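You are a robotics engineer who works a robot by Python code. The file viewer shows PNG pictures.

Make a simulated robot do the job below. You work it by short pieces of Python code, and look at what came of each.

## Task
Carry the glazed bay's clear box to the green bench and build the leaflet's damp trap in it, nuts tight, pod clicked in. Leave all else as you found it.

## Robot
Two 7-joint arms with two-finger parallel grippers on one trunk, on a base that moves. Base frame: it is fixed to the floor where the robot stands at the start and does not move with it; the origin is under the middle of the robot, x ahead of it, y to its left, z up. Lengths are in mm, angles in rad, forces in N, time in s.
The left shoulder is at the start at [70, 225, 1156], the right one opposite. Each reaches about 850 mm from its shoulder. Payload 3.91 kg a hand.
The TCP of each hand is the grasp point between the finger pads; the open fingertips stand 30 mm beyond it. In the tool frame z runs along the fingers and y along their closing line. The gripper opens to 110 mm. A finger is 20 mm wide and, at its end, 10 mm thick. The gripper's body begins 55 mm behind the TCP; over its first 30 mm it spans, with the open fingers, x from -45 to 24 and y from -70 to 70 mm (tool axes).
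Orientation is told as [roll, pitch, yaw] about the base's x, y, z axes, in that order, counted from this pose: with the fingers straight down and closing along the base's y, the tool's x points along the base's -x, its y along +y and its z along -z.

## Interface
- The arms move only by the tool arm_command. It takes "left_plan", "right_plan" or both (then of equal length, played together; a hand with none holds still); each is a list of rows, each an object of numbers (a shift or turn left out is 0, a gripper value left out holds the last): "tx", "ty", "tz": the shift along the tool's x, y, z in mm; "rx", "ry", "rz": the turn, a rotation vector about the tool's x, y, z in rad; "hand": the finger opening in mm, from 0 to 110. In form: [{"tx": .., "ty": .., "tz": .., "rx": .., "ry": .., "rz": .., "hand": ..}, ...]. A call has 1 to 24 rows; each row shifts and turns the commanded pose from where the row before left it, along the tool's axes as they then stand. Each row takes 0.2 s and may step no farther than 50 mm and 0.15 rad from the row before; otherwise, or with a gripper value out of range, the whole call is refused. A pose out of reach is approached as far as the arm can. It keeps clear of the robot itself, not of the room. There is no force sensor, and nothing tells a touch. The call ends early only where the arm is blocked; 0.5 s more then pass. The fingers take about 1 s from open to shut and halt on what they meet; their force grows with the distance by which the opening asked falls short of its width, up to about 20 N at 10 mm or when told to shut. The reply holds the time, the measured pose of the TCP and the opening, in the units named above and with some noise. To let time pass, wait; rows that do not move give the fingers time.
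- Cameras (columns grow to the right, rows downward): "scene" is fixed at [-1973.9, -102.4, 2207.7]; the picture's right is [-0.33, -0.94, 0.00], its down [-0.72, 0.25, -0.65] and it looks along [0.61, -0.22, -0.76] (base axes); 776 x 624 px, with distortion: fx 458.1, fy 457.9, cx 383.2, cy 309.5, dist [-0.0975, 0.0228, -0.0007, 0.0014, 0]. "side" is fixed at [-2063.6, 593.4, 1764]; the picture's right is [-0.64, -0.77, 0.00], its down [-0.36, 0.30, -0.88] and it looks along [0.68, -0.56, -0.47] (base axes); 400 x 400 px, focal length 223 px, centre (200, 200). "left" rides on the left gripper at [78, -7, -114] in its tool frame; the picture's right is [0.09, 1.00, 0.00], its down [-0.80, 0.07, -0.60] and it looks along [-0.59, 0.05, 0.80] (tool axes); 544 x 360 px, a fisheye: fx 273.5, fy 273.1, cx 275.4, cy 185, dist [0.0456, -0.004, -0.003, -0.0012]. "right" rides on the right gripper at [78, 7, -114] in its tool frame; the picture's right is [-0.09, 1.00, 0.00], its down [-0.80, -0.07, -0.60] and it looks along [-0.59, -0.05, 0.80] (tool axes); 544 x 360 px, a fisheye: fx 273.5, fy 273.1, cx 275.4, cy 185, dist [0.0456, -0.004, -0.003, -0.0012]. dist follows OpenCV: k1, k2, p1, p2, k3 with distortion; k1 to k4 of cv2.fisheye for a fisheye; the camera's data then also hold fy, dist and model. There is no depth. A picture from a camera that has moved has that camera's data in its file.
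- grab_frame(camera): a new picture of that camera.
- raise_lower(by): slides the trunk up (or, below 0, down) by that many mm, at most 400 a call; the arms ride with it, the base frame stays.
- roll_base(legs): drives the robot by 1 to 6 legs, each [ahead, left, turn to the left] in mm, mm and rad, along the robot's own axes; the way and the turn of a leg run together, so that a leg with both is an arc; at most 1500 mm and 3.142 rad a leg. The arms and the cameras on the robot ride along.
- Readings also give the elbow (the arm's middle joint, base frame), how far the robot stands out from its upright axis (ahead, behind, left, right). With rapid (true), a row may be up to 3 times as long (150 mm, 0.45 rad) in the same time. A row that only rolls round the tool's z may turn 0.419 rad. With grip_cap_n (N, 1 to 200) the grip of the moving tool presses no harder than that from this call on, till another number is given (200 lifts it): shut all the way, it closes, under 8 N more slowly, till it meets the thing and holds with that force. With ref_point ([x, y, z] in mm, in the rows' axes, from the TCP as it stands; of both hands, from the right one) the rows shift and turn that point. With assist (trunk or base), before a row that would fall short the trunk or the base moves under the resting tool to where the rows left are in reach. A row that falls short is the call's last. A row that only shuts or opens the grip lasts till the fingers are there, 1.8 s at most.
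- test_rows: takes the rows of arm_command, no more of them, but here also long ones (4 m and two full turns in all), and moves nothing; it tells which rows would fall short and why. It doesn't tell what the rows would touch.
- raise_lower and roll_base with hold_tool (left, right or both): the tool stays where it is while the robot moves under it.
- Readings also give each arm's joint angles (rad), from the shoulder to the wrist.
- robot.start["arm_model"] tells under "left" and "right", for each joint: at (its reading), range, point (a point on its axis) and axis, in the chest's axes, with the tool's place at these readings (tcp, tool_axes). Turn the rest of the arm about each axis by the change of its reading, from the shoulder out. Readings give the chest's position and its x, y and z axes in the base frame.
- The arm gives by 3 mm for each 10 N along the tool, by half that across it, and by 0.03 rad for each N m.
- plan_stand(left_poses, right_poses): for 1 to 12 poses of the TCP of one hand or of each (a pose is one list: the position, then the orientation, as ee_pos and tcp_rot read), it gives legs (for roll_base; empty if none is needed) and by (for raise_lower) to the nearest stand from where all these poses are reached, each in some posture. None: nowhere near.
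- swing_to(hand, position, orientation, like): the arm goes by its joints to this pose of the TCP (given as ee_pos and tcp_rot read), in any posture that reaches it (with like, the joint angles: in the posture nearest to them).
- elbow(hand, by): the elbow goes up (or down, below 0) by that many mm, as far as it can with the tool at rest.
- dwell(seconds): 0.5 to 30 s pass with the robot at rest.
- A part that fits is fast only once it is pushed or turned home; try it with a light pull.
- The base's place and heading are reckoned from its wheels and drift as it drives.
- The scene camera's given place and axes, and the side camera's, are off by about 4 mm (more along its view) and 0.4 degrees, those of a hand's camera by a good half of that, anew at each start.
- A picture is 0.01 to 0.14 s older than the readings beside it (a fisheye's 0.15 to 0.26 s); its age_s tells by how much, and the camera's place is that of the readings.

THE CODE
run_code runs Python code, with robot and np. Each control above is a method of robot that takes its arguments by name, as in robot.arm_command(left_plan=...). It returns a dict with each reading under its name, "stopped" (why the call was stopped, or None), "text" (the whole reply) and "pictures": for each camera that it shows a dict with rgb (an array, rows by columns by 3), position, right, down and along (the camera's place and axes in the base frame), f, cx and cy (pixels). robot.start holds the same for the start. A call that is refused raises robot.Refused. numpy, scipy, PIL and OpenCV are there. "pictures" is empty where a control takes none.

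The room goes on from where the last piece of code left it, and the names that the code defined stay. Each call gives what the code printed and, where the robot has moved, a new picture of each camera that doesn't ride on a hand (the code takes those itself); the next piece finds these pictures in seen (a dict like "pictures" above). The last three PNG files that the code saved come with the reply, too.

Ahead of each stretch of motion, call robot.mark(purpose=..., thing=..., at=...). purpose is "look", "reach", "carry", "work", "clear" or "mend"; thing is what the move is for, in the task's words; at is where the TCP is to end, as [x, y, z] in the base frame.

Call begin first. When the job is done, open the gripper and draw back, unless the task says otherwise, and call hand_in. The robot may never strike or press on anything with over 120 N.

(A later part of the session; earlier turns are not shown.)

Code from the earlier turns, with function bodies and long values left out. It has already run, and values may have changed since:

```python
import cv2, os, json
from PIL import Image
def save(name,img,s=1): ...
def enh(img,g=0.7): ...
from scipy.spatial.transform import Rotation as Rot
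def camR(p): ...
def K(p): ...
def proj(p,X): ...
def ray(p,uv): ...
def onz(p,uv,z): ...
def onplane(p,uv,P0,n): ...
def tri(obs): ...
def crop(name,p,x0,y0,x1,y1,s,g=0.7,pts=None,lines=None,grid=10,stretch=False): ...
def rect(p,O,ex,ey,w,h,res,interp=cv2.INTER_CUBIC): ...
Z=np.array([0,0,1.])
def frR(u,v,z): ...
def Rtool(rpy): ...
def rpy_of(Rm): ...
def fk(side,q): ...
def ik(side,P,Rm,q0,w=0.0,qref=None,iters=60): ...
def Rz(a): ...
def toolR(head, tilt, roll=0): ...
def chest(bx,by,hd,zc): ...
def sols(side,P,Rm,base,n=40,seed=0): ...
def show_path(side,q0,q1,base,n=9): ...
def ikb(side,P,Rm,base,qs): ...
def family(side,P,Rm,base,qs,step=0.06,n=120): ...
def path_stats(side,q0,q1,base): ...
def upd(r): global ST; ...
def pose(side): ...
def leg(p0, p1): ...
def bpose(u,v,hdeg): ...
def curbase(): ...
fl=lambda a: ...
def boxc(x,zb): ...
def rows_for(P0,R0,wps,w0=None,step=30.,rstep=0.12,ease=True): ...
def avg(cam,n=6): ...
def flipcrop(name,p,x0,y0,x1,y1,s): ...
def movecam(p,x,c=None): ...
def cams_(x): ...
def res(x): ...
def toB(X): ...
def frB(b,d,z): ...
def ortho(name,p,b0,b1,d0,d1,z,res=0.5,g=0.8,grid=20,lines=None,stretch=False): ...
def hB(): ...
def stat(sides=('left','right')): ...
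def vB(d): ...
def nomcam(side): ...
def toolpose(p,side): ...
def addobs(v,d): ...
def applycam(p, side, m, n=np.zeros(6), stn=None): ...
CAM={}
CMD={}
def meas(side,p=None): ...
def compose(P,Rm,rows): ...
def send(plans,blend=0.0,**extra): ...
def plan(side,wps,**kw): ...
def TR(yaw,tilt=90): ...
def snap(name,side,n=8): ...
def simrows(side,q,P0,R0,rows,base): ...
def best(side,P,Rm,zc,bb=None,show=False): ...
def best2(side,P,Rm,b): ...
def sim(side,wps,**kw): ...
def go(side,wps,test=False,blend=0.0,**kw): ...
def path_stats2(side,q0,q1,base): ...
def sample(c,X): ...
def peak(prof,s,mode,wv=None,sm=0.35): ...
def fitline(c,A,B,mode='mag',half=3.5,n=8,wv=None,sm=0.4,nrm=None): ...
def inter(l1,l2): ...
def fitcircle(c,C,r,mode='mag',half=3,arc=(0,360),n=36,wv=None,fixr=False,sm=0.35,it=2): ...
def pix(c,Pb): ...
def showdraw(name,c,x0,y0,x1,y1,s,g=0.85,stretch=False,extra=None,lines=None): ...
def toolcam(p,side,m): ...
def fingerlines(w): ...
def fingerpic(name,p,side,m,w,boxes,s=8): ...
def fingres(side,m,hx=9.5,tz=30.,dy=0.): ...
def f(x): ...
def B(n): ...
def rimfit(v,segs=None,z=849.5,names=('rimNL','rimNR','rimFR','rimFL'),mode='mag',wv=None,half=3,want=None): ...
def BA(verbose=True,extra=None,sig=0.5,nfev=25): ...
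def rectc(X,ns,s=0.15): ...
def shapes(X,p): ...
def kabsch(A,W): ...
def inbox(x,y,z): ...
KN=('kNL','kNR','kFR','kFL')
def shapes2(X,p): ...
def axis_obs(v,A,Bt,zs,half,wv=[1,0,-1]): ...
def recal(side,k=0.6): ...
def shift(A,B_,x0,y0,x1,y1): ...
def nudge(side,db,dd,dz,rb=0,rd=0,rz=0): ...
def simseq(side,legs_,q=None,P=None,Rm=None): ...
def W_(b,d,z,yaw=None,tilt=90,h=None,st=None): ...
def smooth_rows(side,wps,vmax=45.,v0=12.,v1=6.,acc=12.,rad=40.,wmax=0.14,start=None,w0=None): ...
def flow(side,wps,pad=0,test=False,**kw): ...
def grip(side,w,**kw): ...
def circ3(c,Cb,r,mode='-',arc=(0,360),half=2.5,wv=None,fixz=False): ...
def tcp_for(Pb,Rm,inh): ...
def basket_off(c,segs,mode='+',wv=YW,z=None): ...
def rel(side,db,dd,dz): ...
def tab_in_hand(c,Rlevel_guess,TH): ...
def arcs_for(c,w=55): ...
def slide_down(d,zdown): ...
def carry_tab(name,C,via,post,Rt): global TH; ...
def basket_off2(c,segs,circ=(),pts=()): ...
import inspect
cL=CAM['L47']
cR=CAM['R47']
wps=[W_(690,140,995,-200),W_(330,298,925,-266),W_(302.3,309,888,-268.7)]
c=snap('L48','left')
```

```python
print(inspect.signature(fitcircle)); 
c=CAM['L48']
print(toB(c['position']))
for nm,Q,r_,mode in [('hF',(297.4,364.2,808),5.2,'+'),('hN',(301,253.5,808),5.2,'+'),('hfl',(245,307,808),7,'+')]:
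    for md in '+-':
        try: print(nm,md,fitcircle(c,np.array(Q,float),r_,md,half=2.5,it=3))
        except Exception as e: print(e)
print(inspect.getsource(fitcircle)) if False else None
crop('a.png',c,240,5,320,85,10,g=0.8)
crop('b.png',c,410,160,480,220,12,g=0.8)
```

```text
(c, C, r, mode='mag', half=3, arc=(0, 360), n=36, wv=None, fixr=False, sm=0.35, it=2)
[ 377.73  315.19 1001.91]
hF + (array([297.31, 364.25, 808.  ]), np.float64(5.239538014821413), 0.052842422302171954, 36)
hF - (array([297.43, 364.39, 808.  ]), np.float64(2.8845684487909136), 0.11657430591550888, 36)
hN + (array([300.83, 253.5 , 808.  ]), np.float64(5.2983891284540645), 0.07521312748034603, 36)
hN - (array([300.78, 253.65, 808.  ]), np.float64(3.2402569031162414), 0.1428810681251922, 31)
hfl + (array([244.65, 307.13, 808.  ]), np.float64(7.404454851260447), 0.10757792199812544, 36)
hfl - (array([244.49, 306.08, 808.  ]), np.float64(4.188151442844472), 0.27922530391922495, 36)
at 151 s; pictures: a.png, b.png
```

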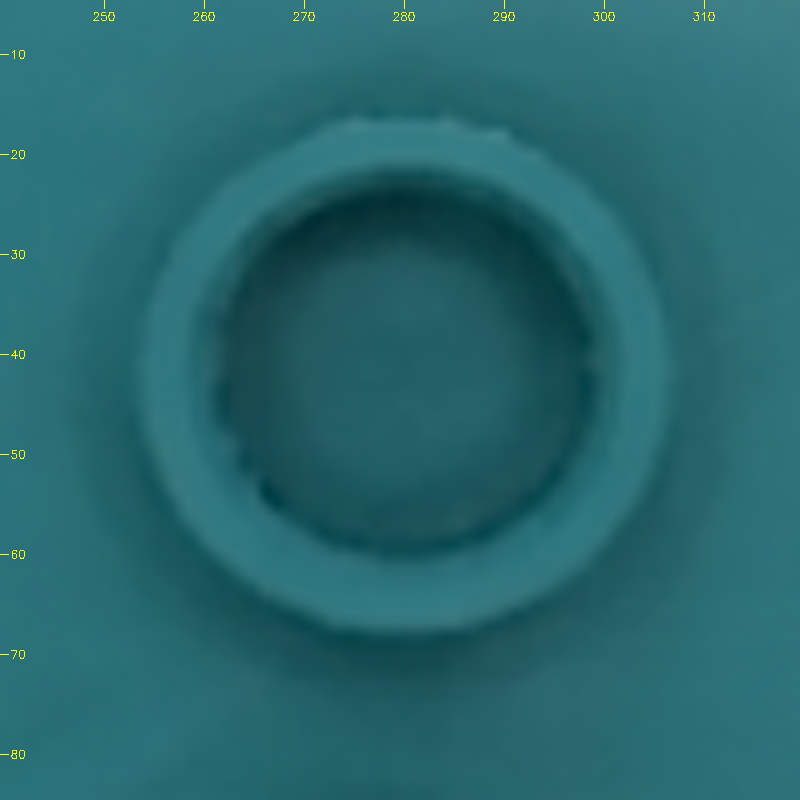

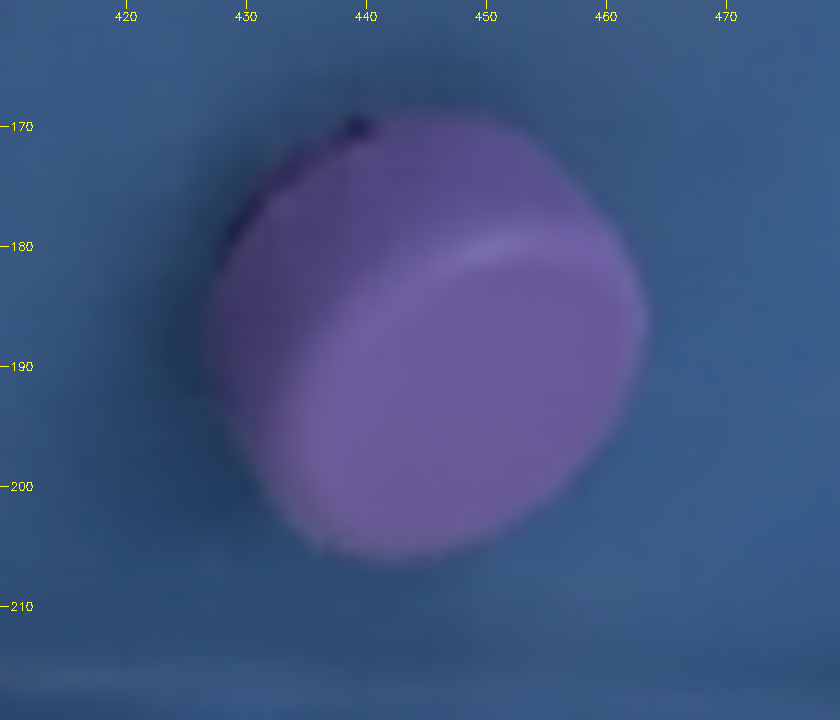

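```python
flow('left',[W_(300.3,308.1,865,-268.0),W_(300.3,308.1,843,-268.0,h=26)],pad=1,v0=12,v1=4,vmax=20)
stat(('left',))
c=snap('L49','left')
for nm,Q,r_ in [('hF',(298,364,809.4),5.2),('hN',(301.4,254,809.4),5.2)]:
    print(nm,fitcircle(c,np.array(Q,float),r_,'+',half=2.5,it=3))
crop('a.png',c,100,0,460,240,3,g=0.8,grid=20)
```

```text
left 5 rows; at [301.  310.  842.3] err [ 0.7  1.9 -0.7] [-0.04 -0.12  0.01] w 26.2
t 152.7 base [ 775.46 -295.79] -0.2 chest z 1247.5
left tcp [301.8 310.1 841.7] rpy [ 0.1  0.2 92. ] w 26.2 elb [ 407.   42. 1205.] q [ 1.48  0.53 -2.43  0.5  -0.93  0.7  -2.85]
hF (array([298.71, 363.55, 809.4 ]), np.float64(5.194977353761927), 0.045482580341790424, 36)
hN (array([302.11, 254.59, 809.4 ]), np.float64(5.191303544399745), 0.07604625136942644, 36)
at 153 s; pictures: scene, side, a.png
```

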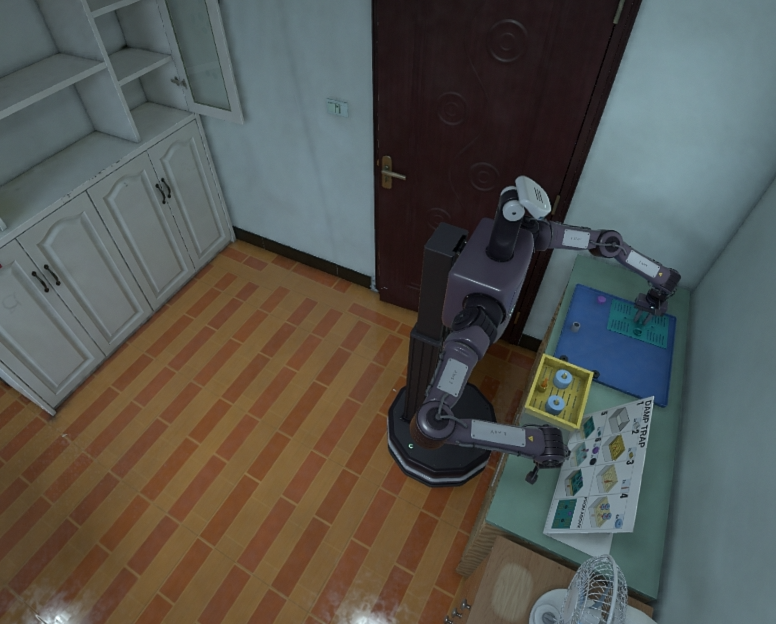

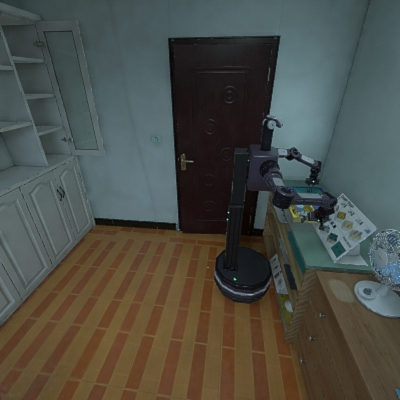

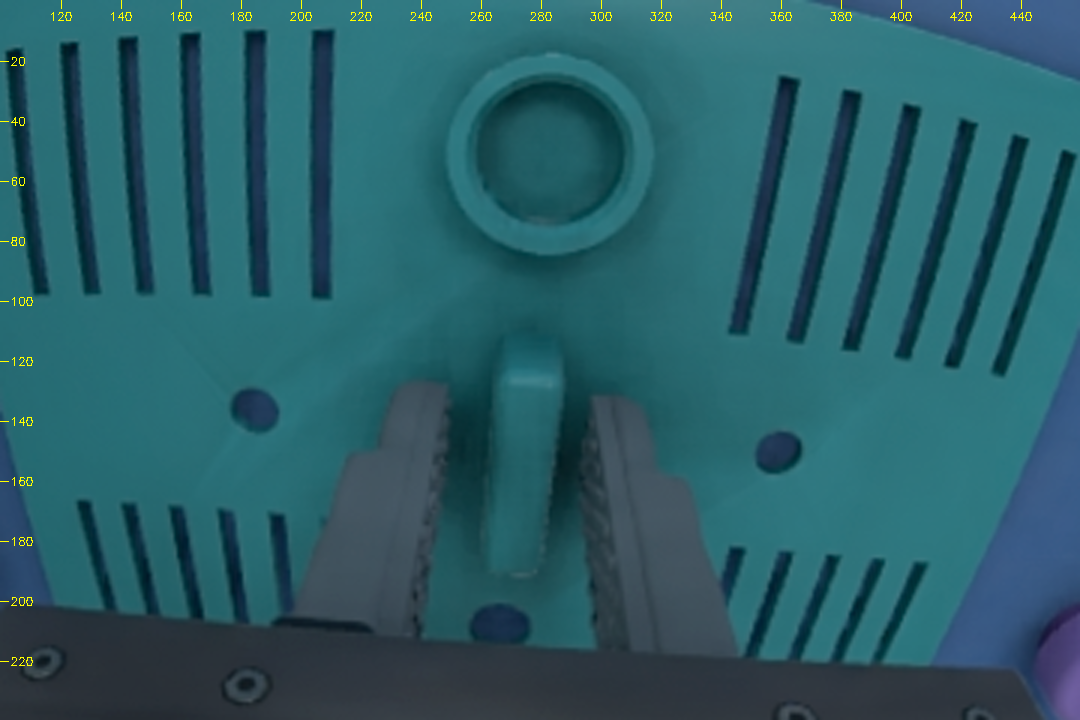

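```python
r=go('left',[(rel('left',-0.8,-0.8,0),CMD['left'][1],0.0,10)],grip_cap_n=200) if False else None
rows=plan('left',[(rel('left',-0.8,-0.8,0),CMD['left'][1],None,10)])
print(rows)
rows=[dict(rows[-1],hand=20.0),{'hand':0.0},{'tx':0.}]
send({'left':rows},grip_cap_n=200)
stat(('left',))
c=snap('L50','left')
for nm,Q,r_ in [('hF',(298,364,808.3),5.2),('hN',(301.4,254,808.3),5.2)]:
    print(nm,fitcircle(c,np.array(Q,float),r_,'+',half=2.5,it=3))
crop('a.png',c,100,0,460,240,3,g=0.8,grid=20)
```

```text
[{'tx': -0.8274322589773454, 'ty': 0.7715930642533237, 'tz': 1.4177049499546155e-16, 'rx': 0.0, 'ry': 0.0, 'rz': 0.0}]
left 3 rows; at [298.7 309.4 841.7] err [-0.8  2.1 -1.3] [-0.13 -0.16 -0.09] w 11.4
t 153.6 base [ 775.46 -295.79] -0.2 chest z 1247.5
left tcp [298.3 309.1 841.3] rpy [ 0.1  0.2 91.9] w 11.4 elb [ 410.   37. 1207.] q [ 1.47  0.53 -2.43  0.5  -0.93  0.71 -2.85]
hF (array([297.65, 364.15, 808.3 ]), np.float64(5.179299623049965), 0.06785111770656904, 36)
hN (array([300.9, 254.6, 808.3]), np.float64(5.2295233795789775), 0.03307255653388763, 36)
at 154 s; pictures: scene, side, a.png
```

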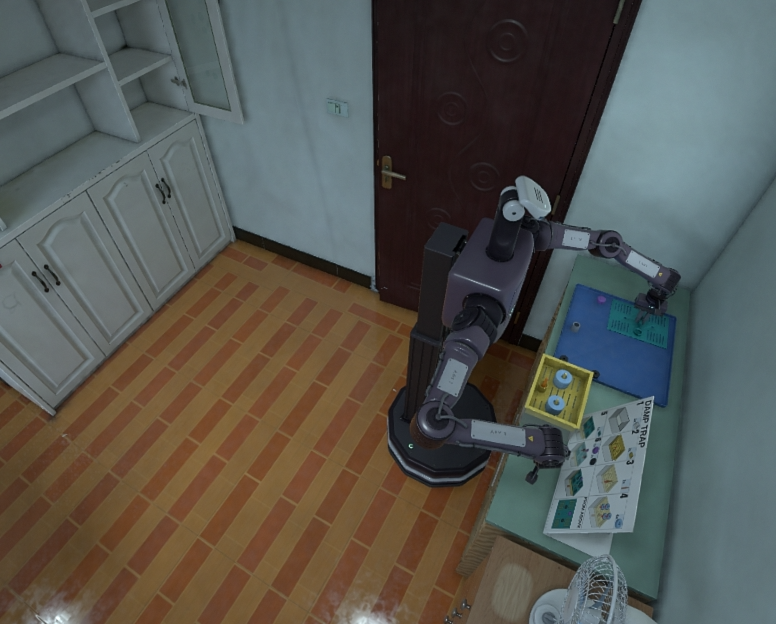

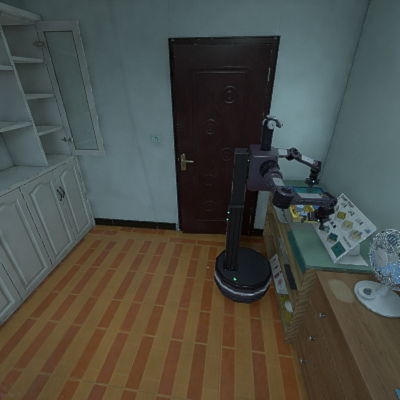

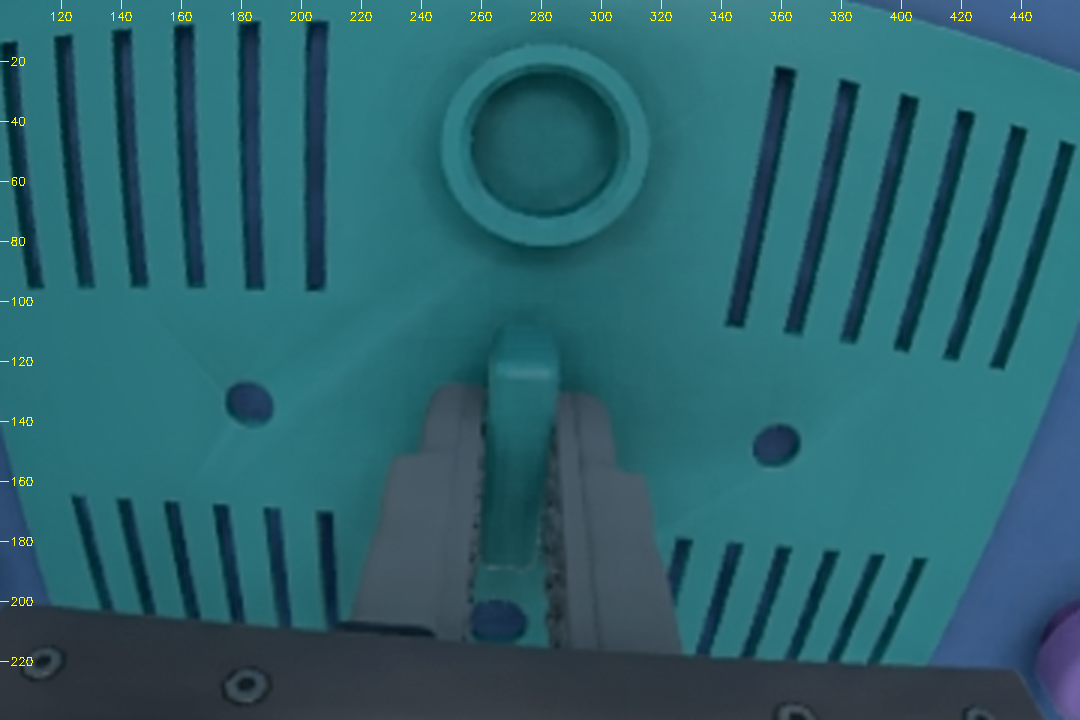

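```python
c=CAM['L50']
def inhand(c,Pb): return c['R'].T@(frB(*Pb)-c['P'])
def holes(c,guess,z):
    out=[]
    for Q,r_ in guess: out.append(fitcircle(c,np.array([Q[0],Q[1],z],float),r_,'+',half=2.0,it=3)[0])
    return out
H=holes(c,[((297.6,364.1),5.2),((300.9,254.6),5.2)],807.8); print(H,np.linalg.norm(H[0]-H[1]))
LIDH=[inhand(c,h) for h in H]; print(LIDH, toB(c['P']))
ctr=(LIDH[0]+LIDH[1])/2
robot.mark(purpose='carry',thing='green lid',at=[float(v) for v in frB(831,78.5,950)])
Rm=TR(-180); Pt=frB(830.9,78.3,0)-Rm@ctr; Pt=toB(Pt); print(Pt)
wps=[(rel('left',0,0,45),CMD['left'][1],None),W_(530,195,1004,-232),W_(Pt[0],Pt[1],1004,-180),W_(Pt[0],Pt[1],992,-180)]
flow('left',wps,test=True,v0=8,vmax=40,rad=30)
```

```text
[array([297.39, 364.31, 807.8 ]), array([300.65, 254.39, 807.8 ])] 109.96958841750573
[array([  0.46, -55.01,  33.78]), array([ 0.04, 54.96, 34.04])] [298.67 309.4  841.71]
[830.92  78.05  33.91]
20 every row is in reach
at 154 s; pictures: scene, side
```

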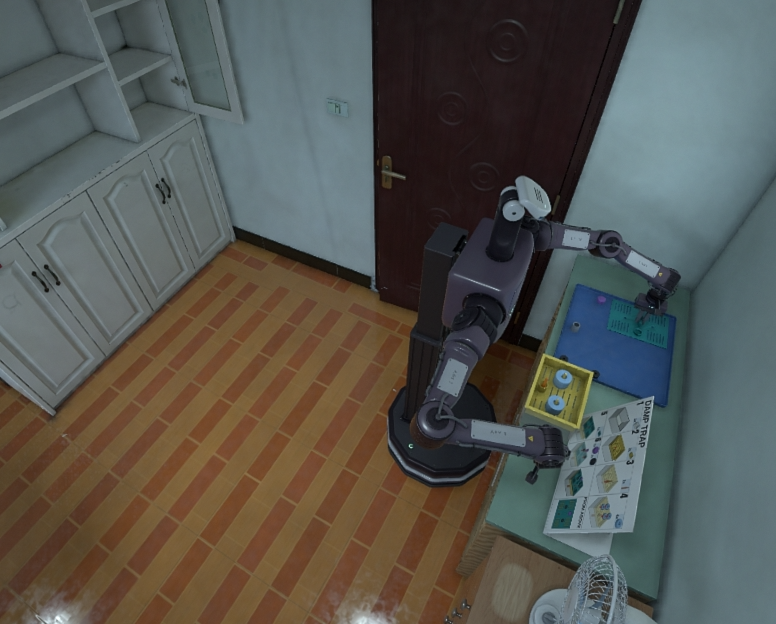

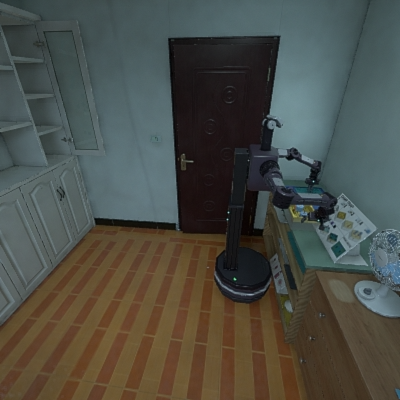

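```python
wps[-1]=W_(Pt[0],Pt[1],994,-180)
flow('left',wps,v0=8,vmax=40,rad=30,pad=1)
stat()
c=snap('L51','left'); cr=snap('R51','right')
crop('a.png',c,0,0,544,360,2,g=0.8,grid=20)
crop('b.png',cr,140,120,400,280,4,g=0.8)
```

```text
left 21 rows; at [831.5  76.5 993.2] err [ 0.6 -1.6 -0.8] [-0.04  0.09 -0.26] w 11.4
t 158.8 base [ 775.46 -295.79] -0.2 chest z 1245.3
left tcp [831.4  76.1 993.3] rpy [ -0.1   0.1 179.7] w 11.4 elb [ 556.   58. 1354.] q [ 1.96  0.05 -1.89  1.84 -1.19  0.29  0.21]
right tcp [1069.    72.7  966.3] rpy [  0.2 -38.1  89.7] w 110.0 elb [1300. -214. 1233.] q [-0.76  1.54  0.58  2.02 -1.13  0.5   0.48]
at 159 s; pictures: scene, side, a.png, b.png
```

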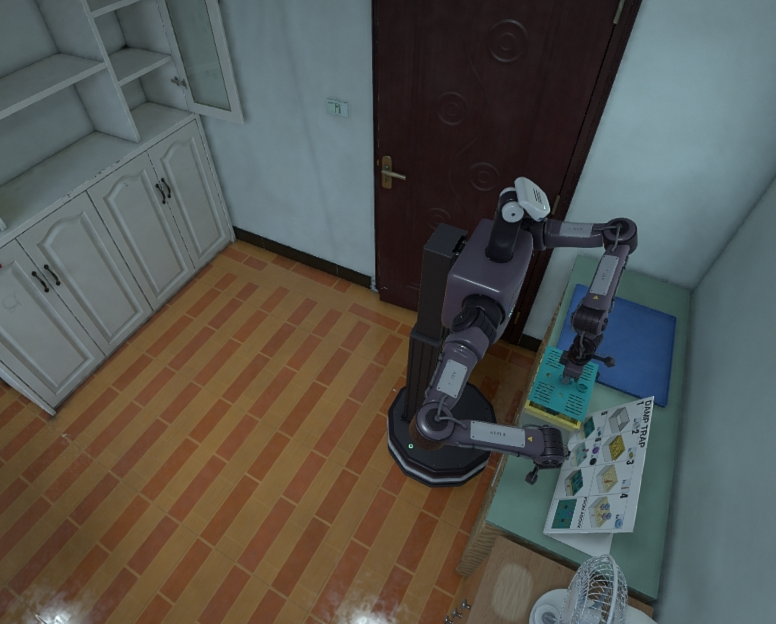

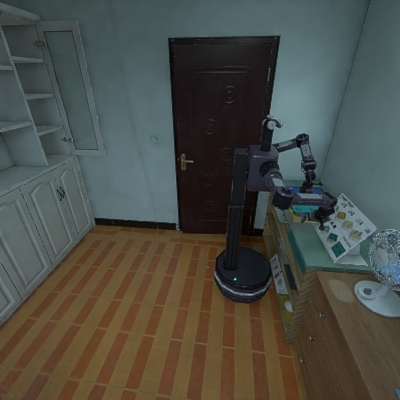

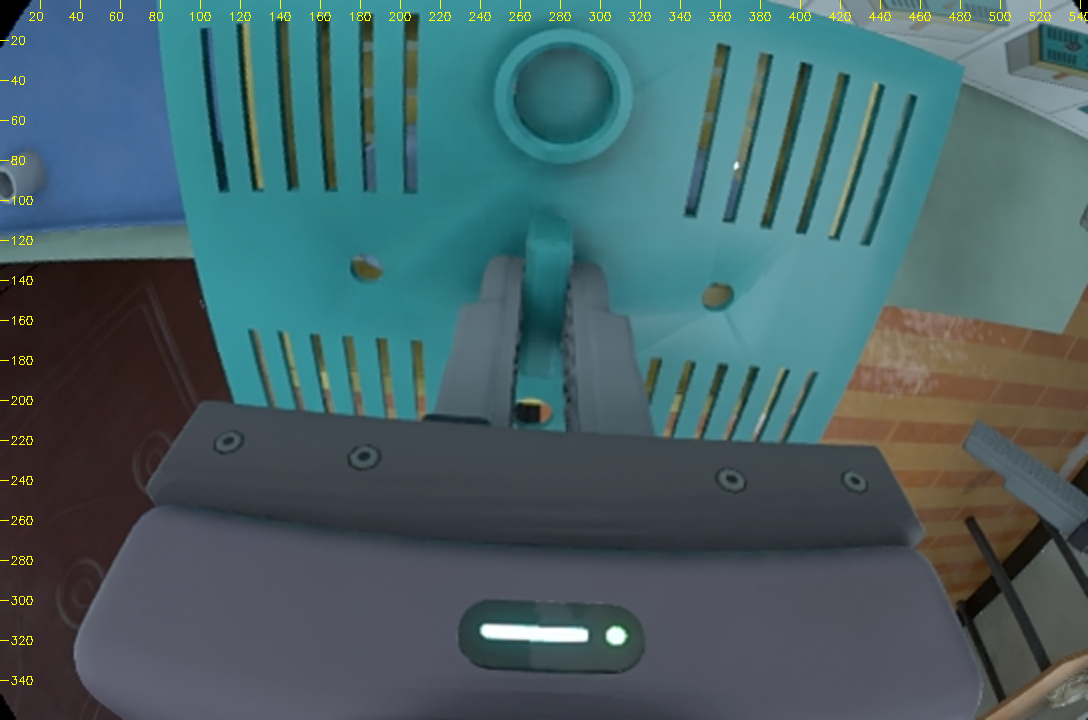

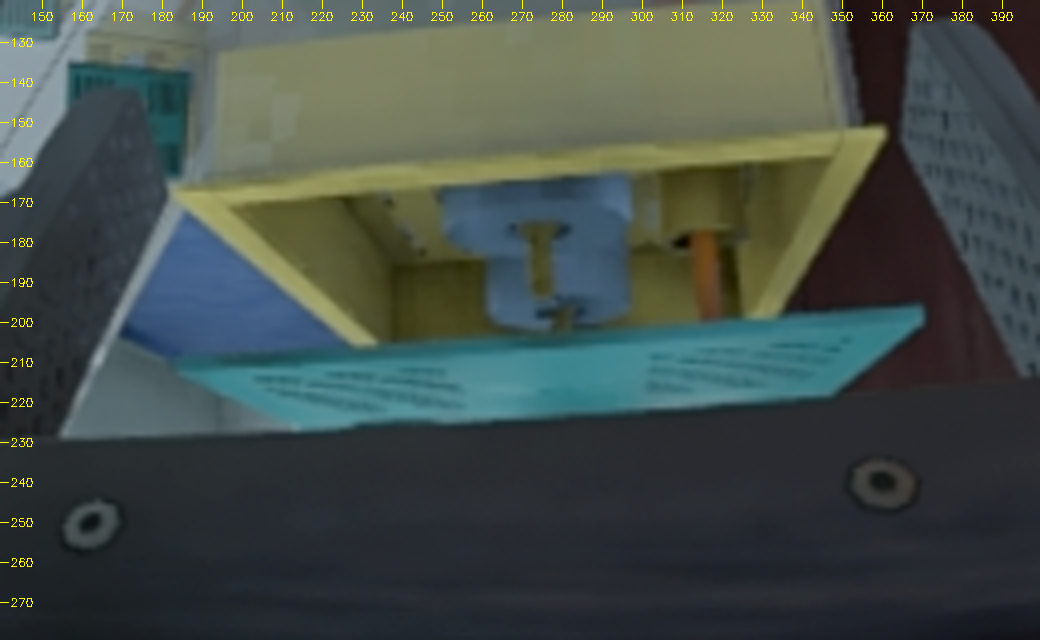

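```python
c=CAM['L51']; cr=CAM['R51']
HB=[toB(c['P']+c['R']@h) for h in LIDH]; print(HB)
print('shift hole',shift(CAM['L50'],c,250,10,320,85) if True else None)
# landmarks between L47 and L51
ortho('a.png',CAM['L47'],380,640,-30,130,803,res=0.3); ortho('b.png',c,380,640,-30,130,803,res=0.3)
A=np.array(Image.open('a.png')); Bq=np.array(Image.open('b.png')); Image.fromarray(np.vstack([A,Bq])).save('a.png')
zt=HB[0][2]
# lid's right edge corners in right cam
ctrB=(HB[0]+HB[1])/2; u=(HB[1]-HB[0]); u/=np.linalg.norm(u); v=np.cross([0,0,1.],u); print(ctrB,u)
cn=[ctrB+u*117*a+v*89*b_ for a,b_ in[(1,-1),(1,1)]]
print(cn)
crop('b.png',cr,170,140,390,230,5,g=0.8,pts=[frB(*q) for q in cn]+[frB(*(q-[0,0,4])) for q in cn]+[frB(*(B(n)+[-3.2,0,0])) for n in KN])
```

```text
[array([776.49,  77.14, 959.54]), array([886.45,  76.22, 959.12])]
shift hole (0.858, array([-0.14, -0.13], dtype=float32))
[831.47  76.68 959.33] [ 1.   -0.01 -0.  ]
[array([947.72, -13.3 , 958.88]), array([949.21, 164.7 , 958.88])]
at 159 s; pictures: a.png, b.png
```

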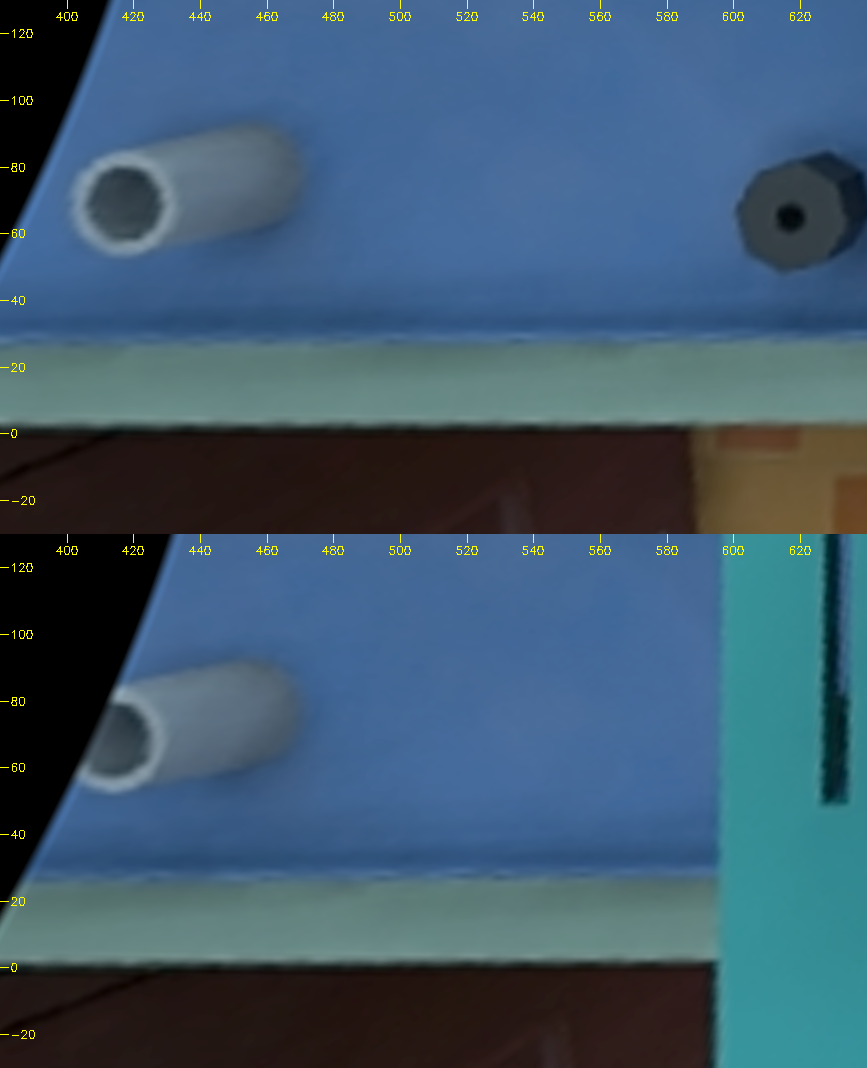

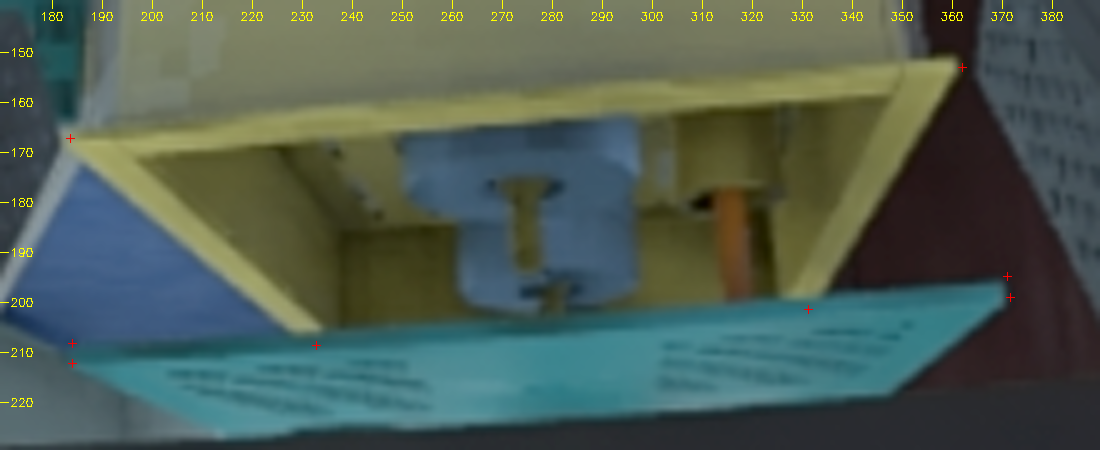

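```python
P0,R0=CMD['left']
R1=Rot.from_rotvec(np.radians(0.5)*Z).as_matrix()@R0
go('left',[(rel('left',-0.3,1.3,-7),R1,None,8),(rel('left',-0.3,1.3,-20.5),R1,None,7),(rel('left',-0.3,1.3,-20.5),R1,None,7)])
c=snap('L52','left'); cr=snap('R52','right')
print([toB(c['P']+c['R']@h) for h in LIDH])
crop('a.png',c,160,115,210,155,14,g=0.8,pts=[frB(776.2,77.9,930.5)]); crop('b.png',c,335,128,385,168,14,g=0.8,pts=[frB(885.7,77.9,930.5)])
A=np.array(Image.open('a.png')); Bq=np.array(Image.open('b.png')); Image.fromarray(np.hstack([A,Bq])).save('a.png')
crop('b.png',cr,170,140,390,230,5,g=0.8)
crop('c.png',c,100,0,460,240,3,g=0.8,grid=20)
```

```text
left 4 rows; at [829.9  78.1 971.5] err [-0.7 -1.2 -2. ] [-0.06  0.2  -0.3 ] w 11.4
[array([774.76,  78.37, 937.93]), array([884.73,  78.34, 937.3 ])]
at 160 s; pictures: scene, side, a.png, b.png, c.png
```

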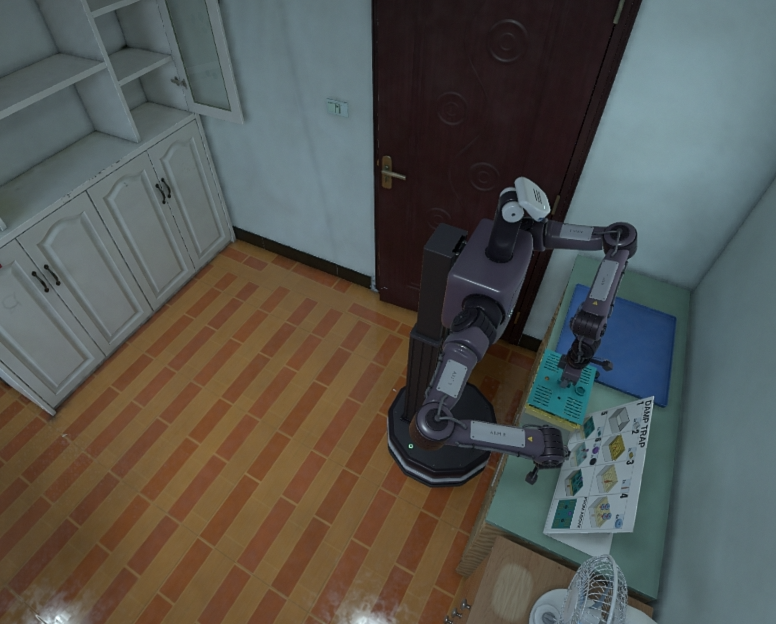

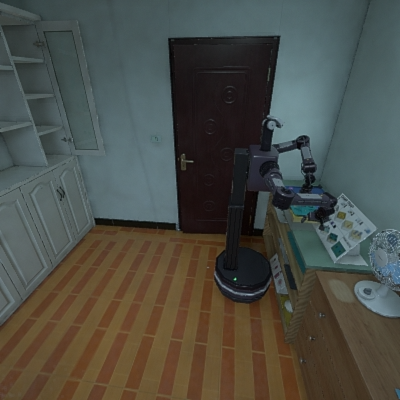

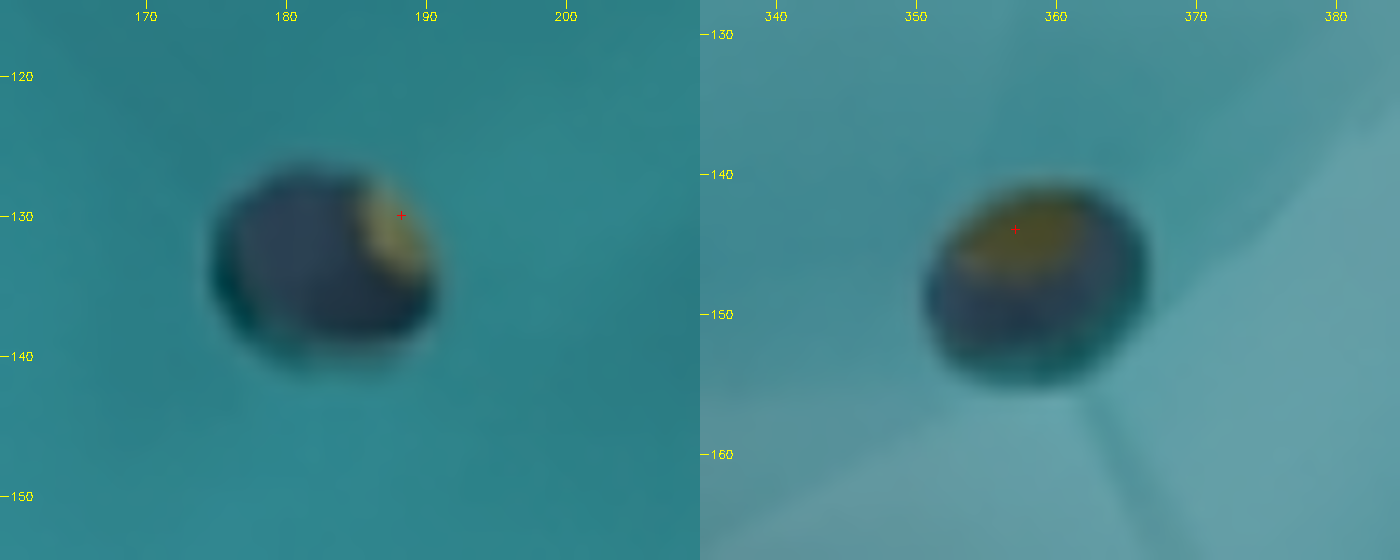

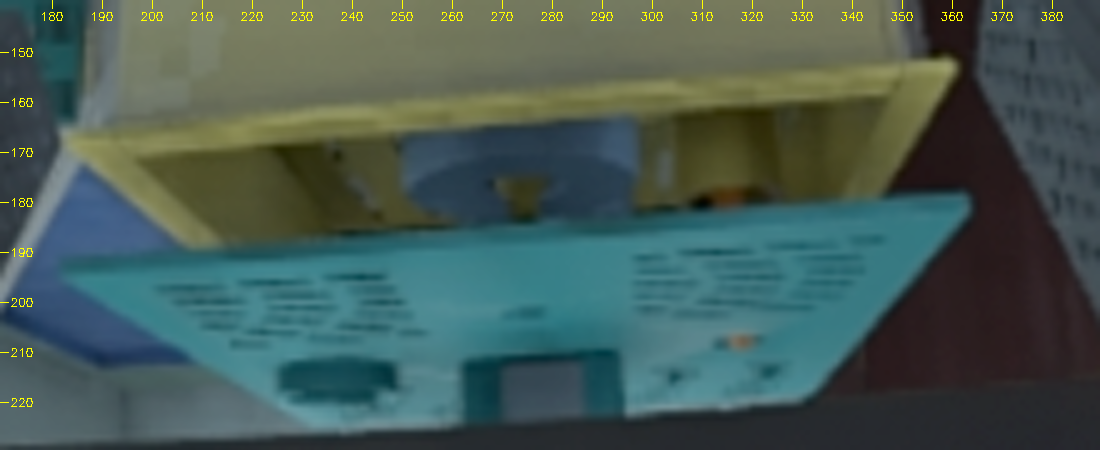

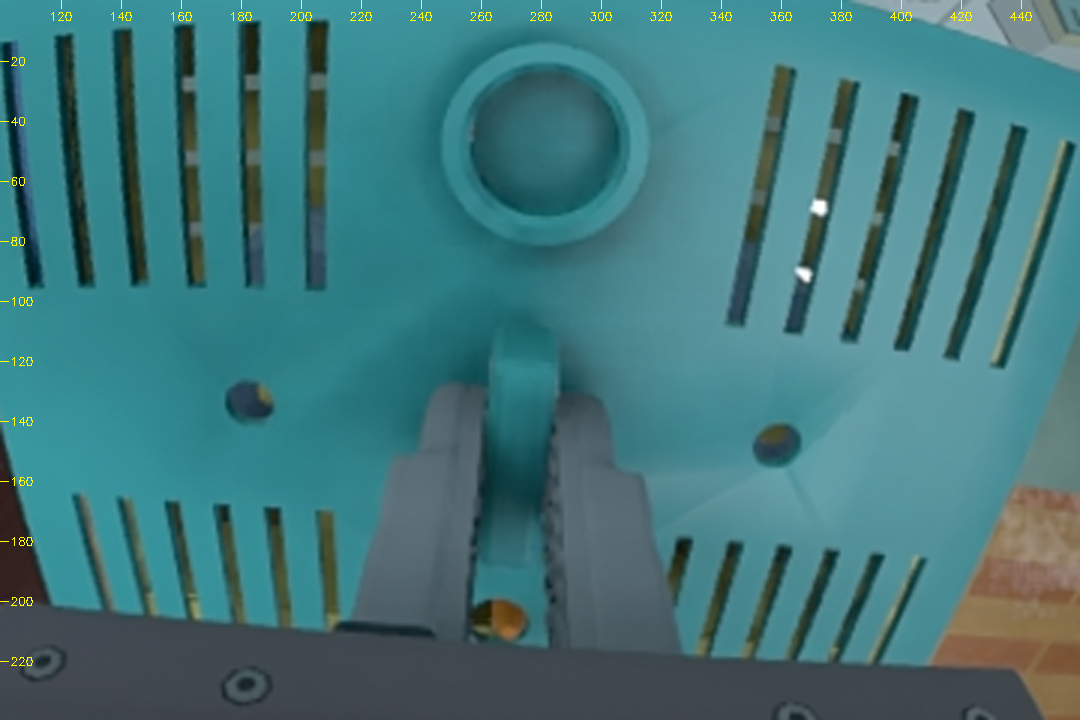

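```python
R1=CMD['left'][1]
go('left',[(rel('left',1.6,0.1,0),R1,None,8),(rel('left',1.6,0.1,-10),R1,None,4),(rel('left',1.6,0.1,-10),R1,None,7)])
c=snap('L53','left'); 
print([toB(c['P']+c['R']@h) for h in LIDH])
crop('c.png',c,140,100,400,230,4,g=0.8,grid=20)
```

```text
left 5 rows; at [831.1  79.  963.4] err [-1.1 -0.5 -0.1] [-0.13  0.18 -0.27] w 11.4
[array([775.96,  79.14, 929.78]), array([885.93,  79.17, 929.17])]
at 161 s; pictures: scene, side, c.png
```

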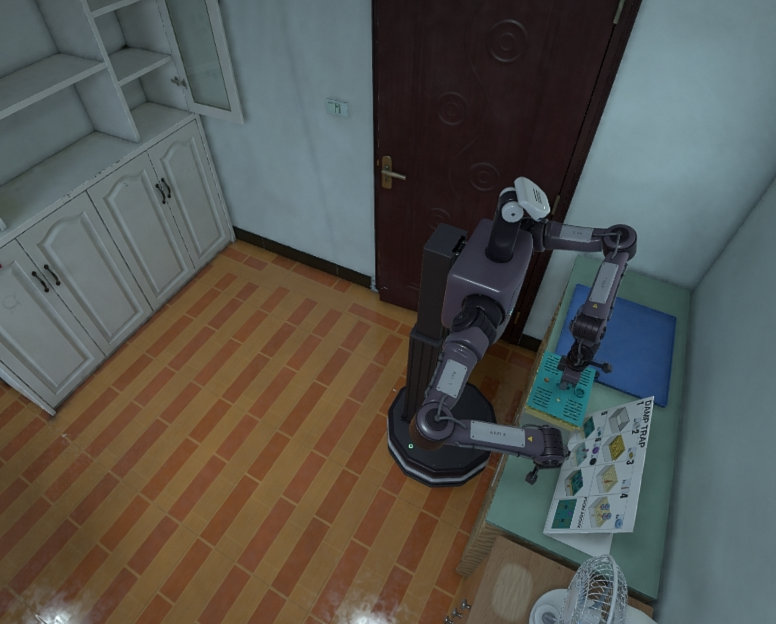

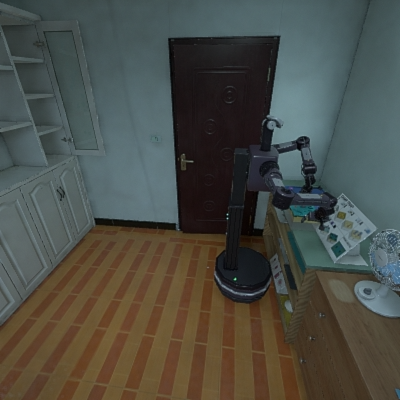

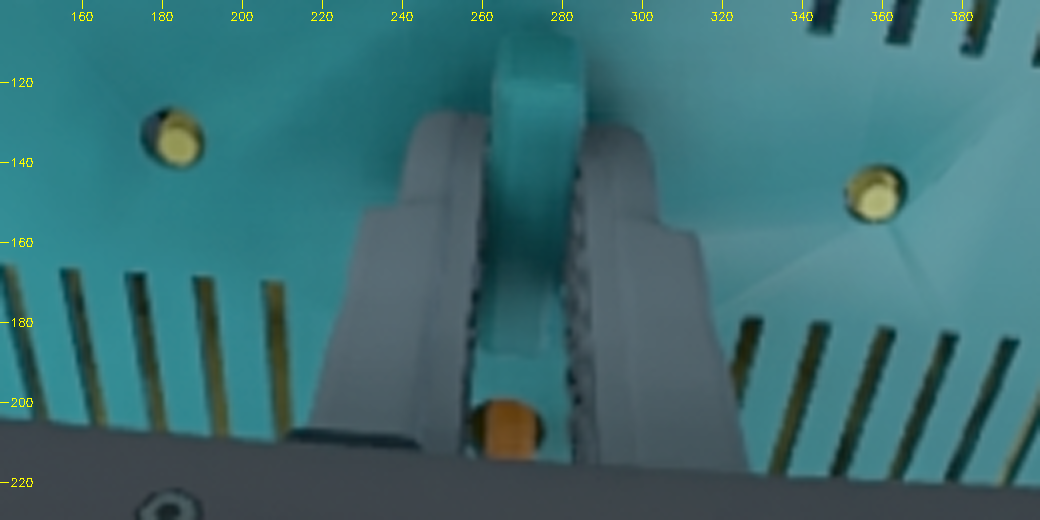

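```python
R1=CMD['left'][1]
go('left',[(rel('left',0.4,-0.5,-9),R1,None,5),(rel('left',0.4,-0.5,-13.5),R1,None,2.5),(rel('left',0.4,-0.5,-13.5),R1,None,7)])
c=snap('L54','left'); cr=snap('R54','right')
print([toB(c['P']+c['R']@h) for h in LIDH])
crop('c.png',c,140,100,400,230,4,g=0.8,grid=20)
crop('b.png',cr,170,140,390,230,5,g=0.8)
```

```text
left 5 rows; at [832.2  78.1 951.4] err [-0.5 -0.9  1.4] [ 0.13 -0.03 -0.3 ] w 11.4
[array([777.16,  78.4 , 917.63]), array([887.13,  78.38, 917.43])]
at 162 s; pictures: scene, side, c.png, b.png
```

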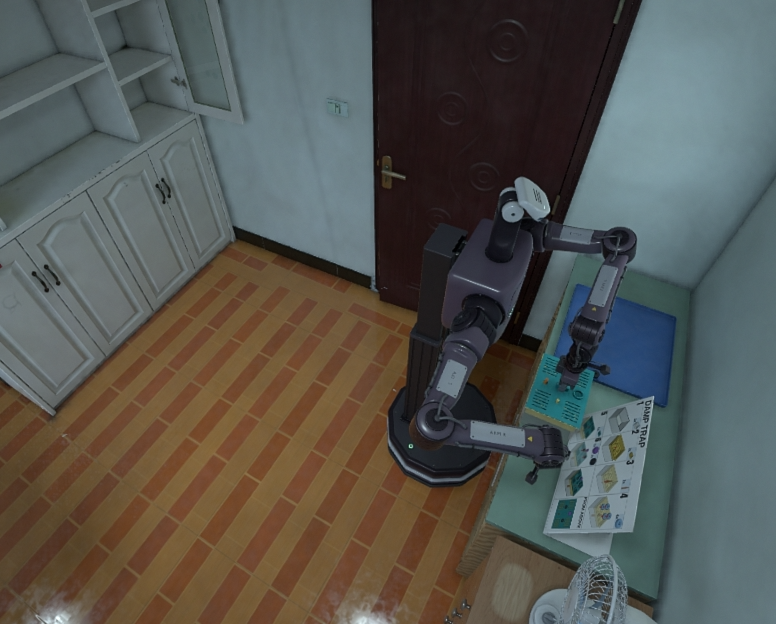

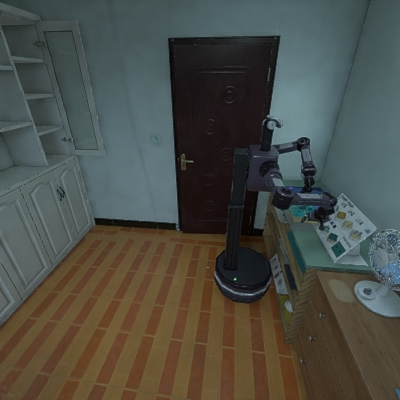

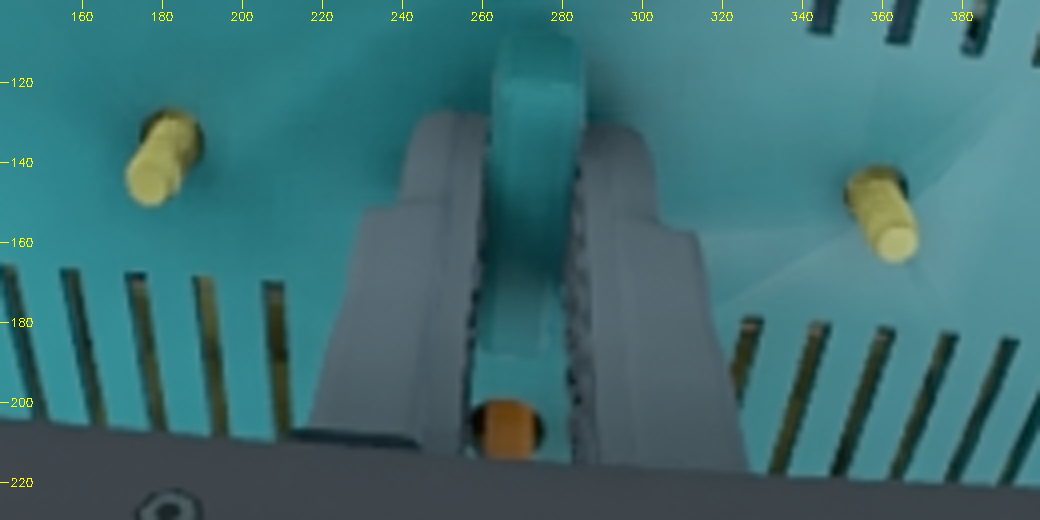

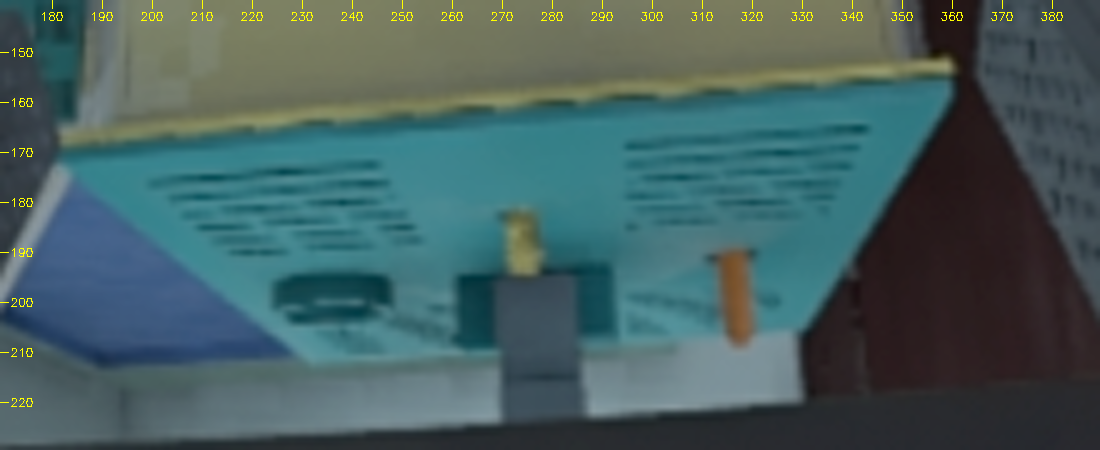

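```python
ps=avg('scene',10)
img=ps['rgb'][385:545,535:665]
im=cv2.resize(np.rot90(img,1).copy(),None,fx=7,fy=7,interpolation=cv2.INTER_CUBIC); Image.fromarray(im).save('a.png')
# contact sheet of earlier hand pictures
names=[k for k in CAM if k[0] in 'LR' and k[1:].isdigit() and 16<=int(k[1:])<=33]
th=[]
for k in names:
    t=cv2.resize(enh(CAM[k]['rgb'],0.8),(272,180)); cv2.putText(t,k,(4,16),0,0.55,(255,255,0),2); th.append(t)
while len(th)%5: th.append(np.zeros_like(th[0]))
Image.fromarray(np.vstack([np.hstack(th[i:i+5]) for i in range(0,len(th),5)])).save('b.png')
```

```text
at 162 s; pictures: a.png, b.png
```

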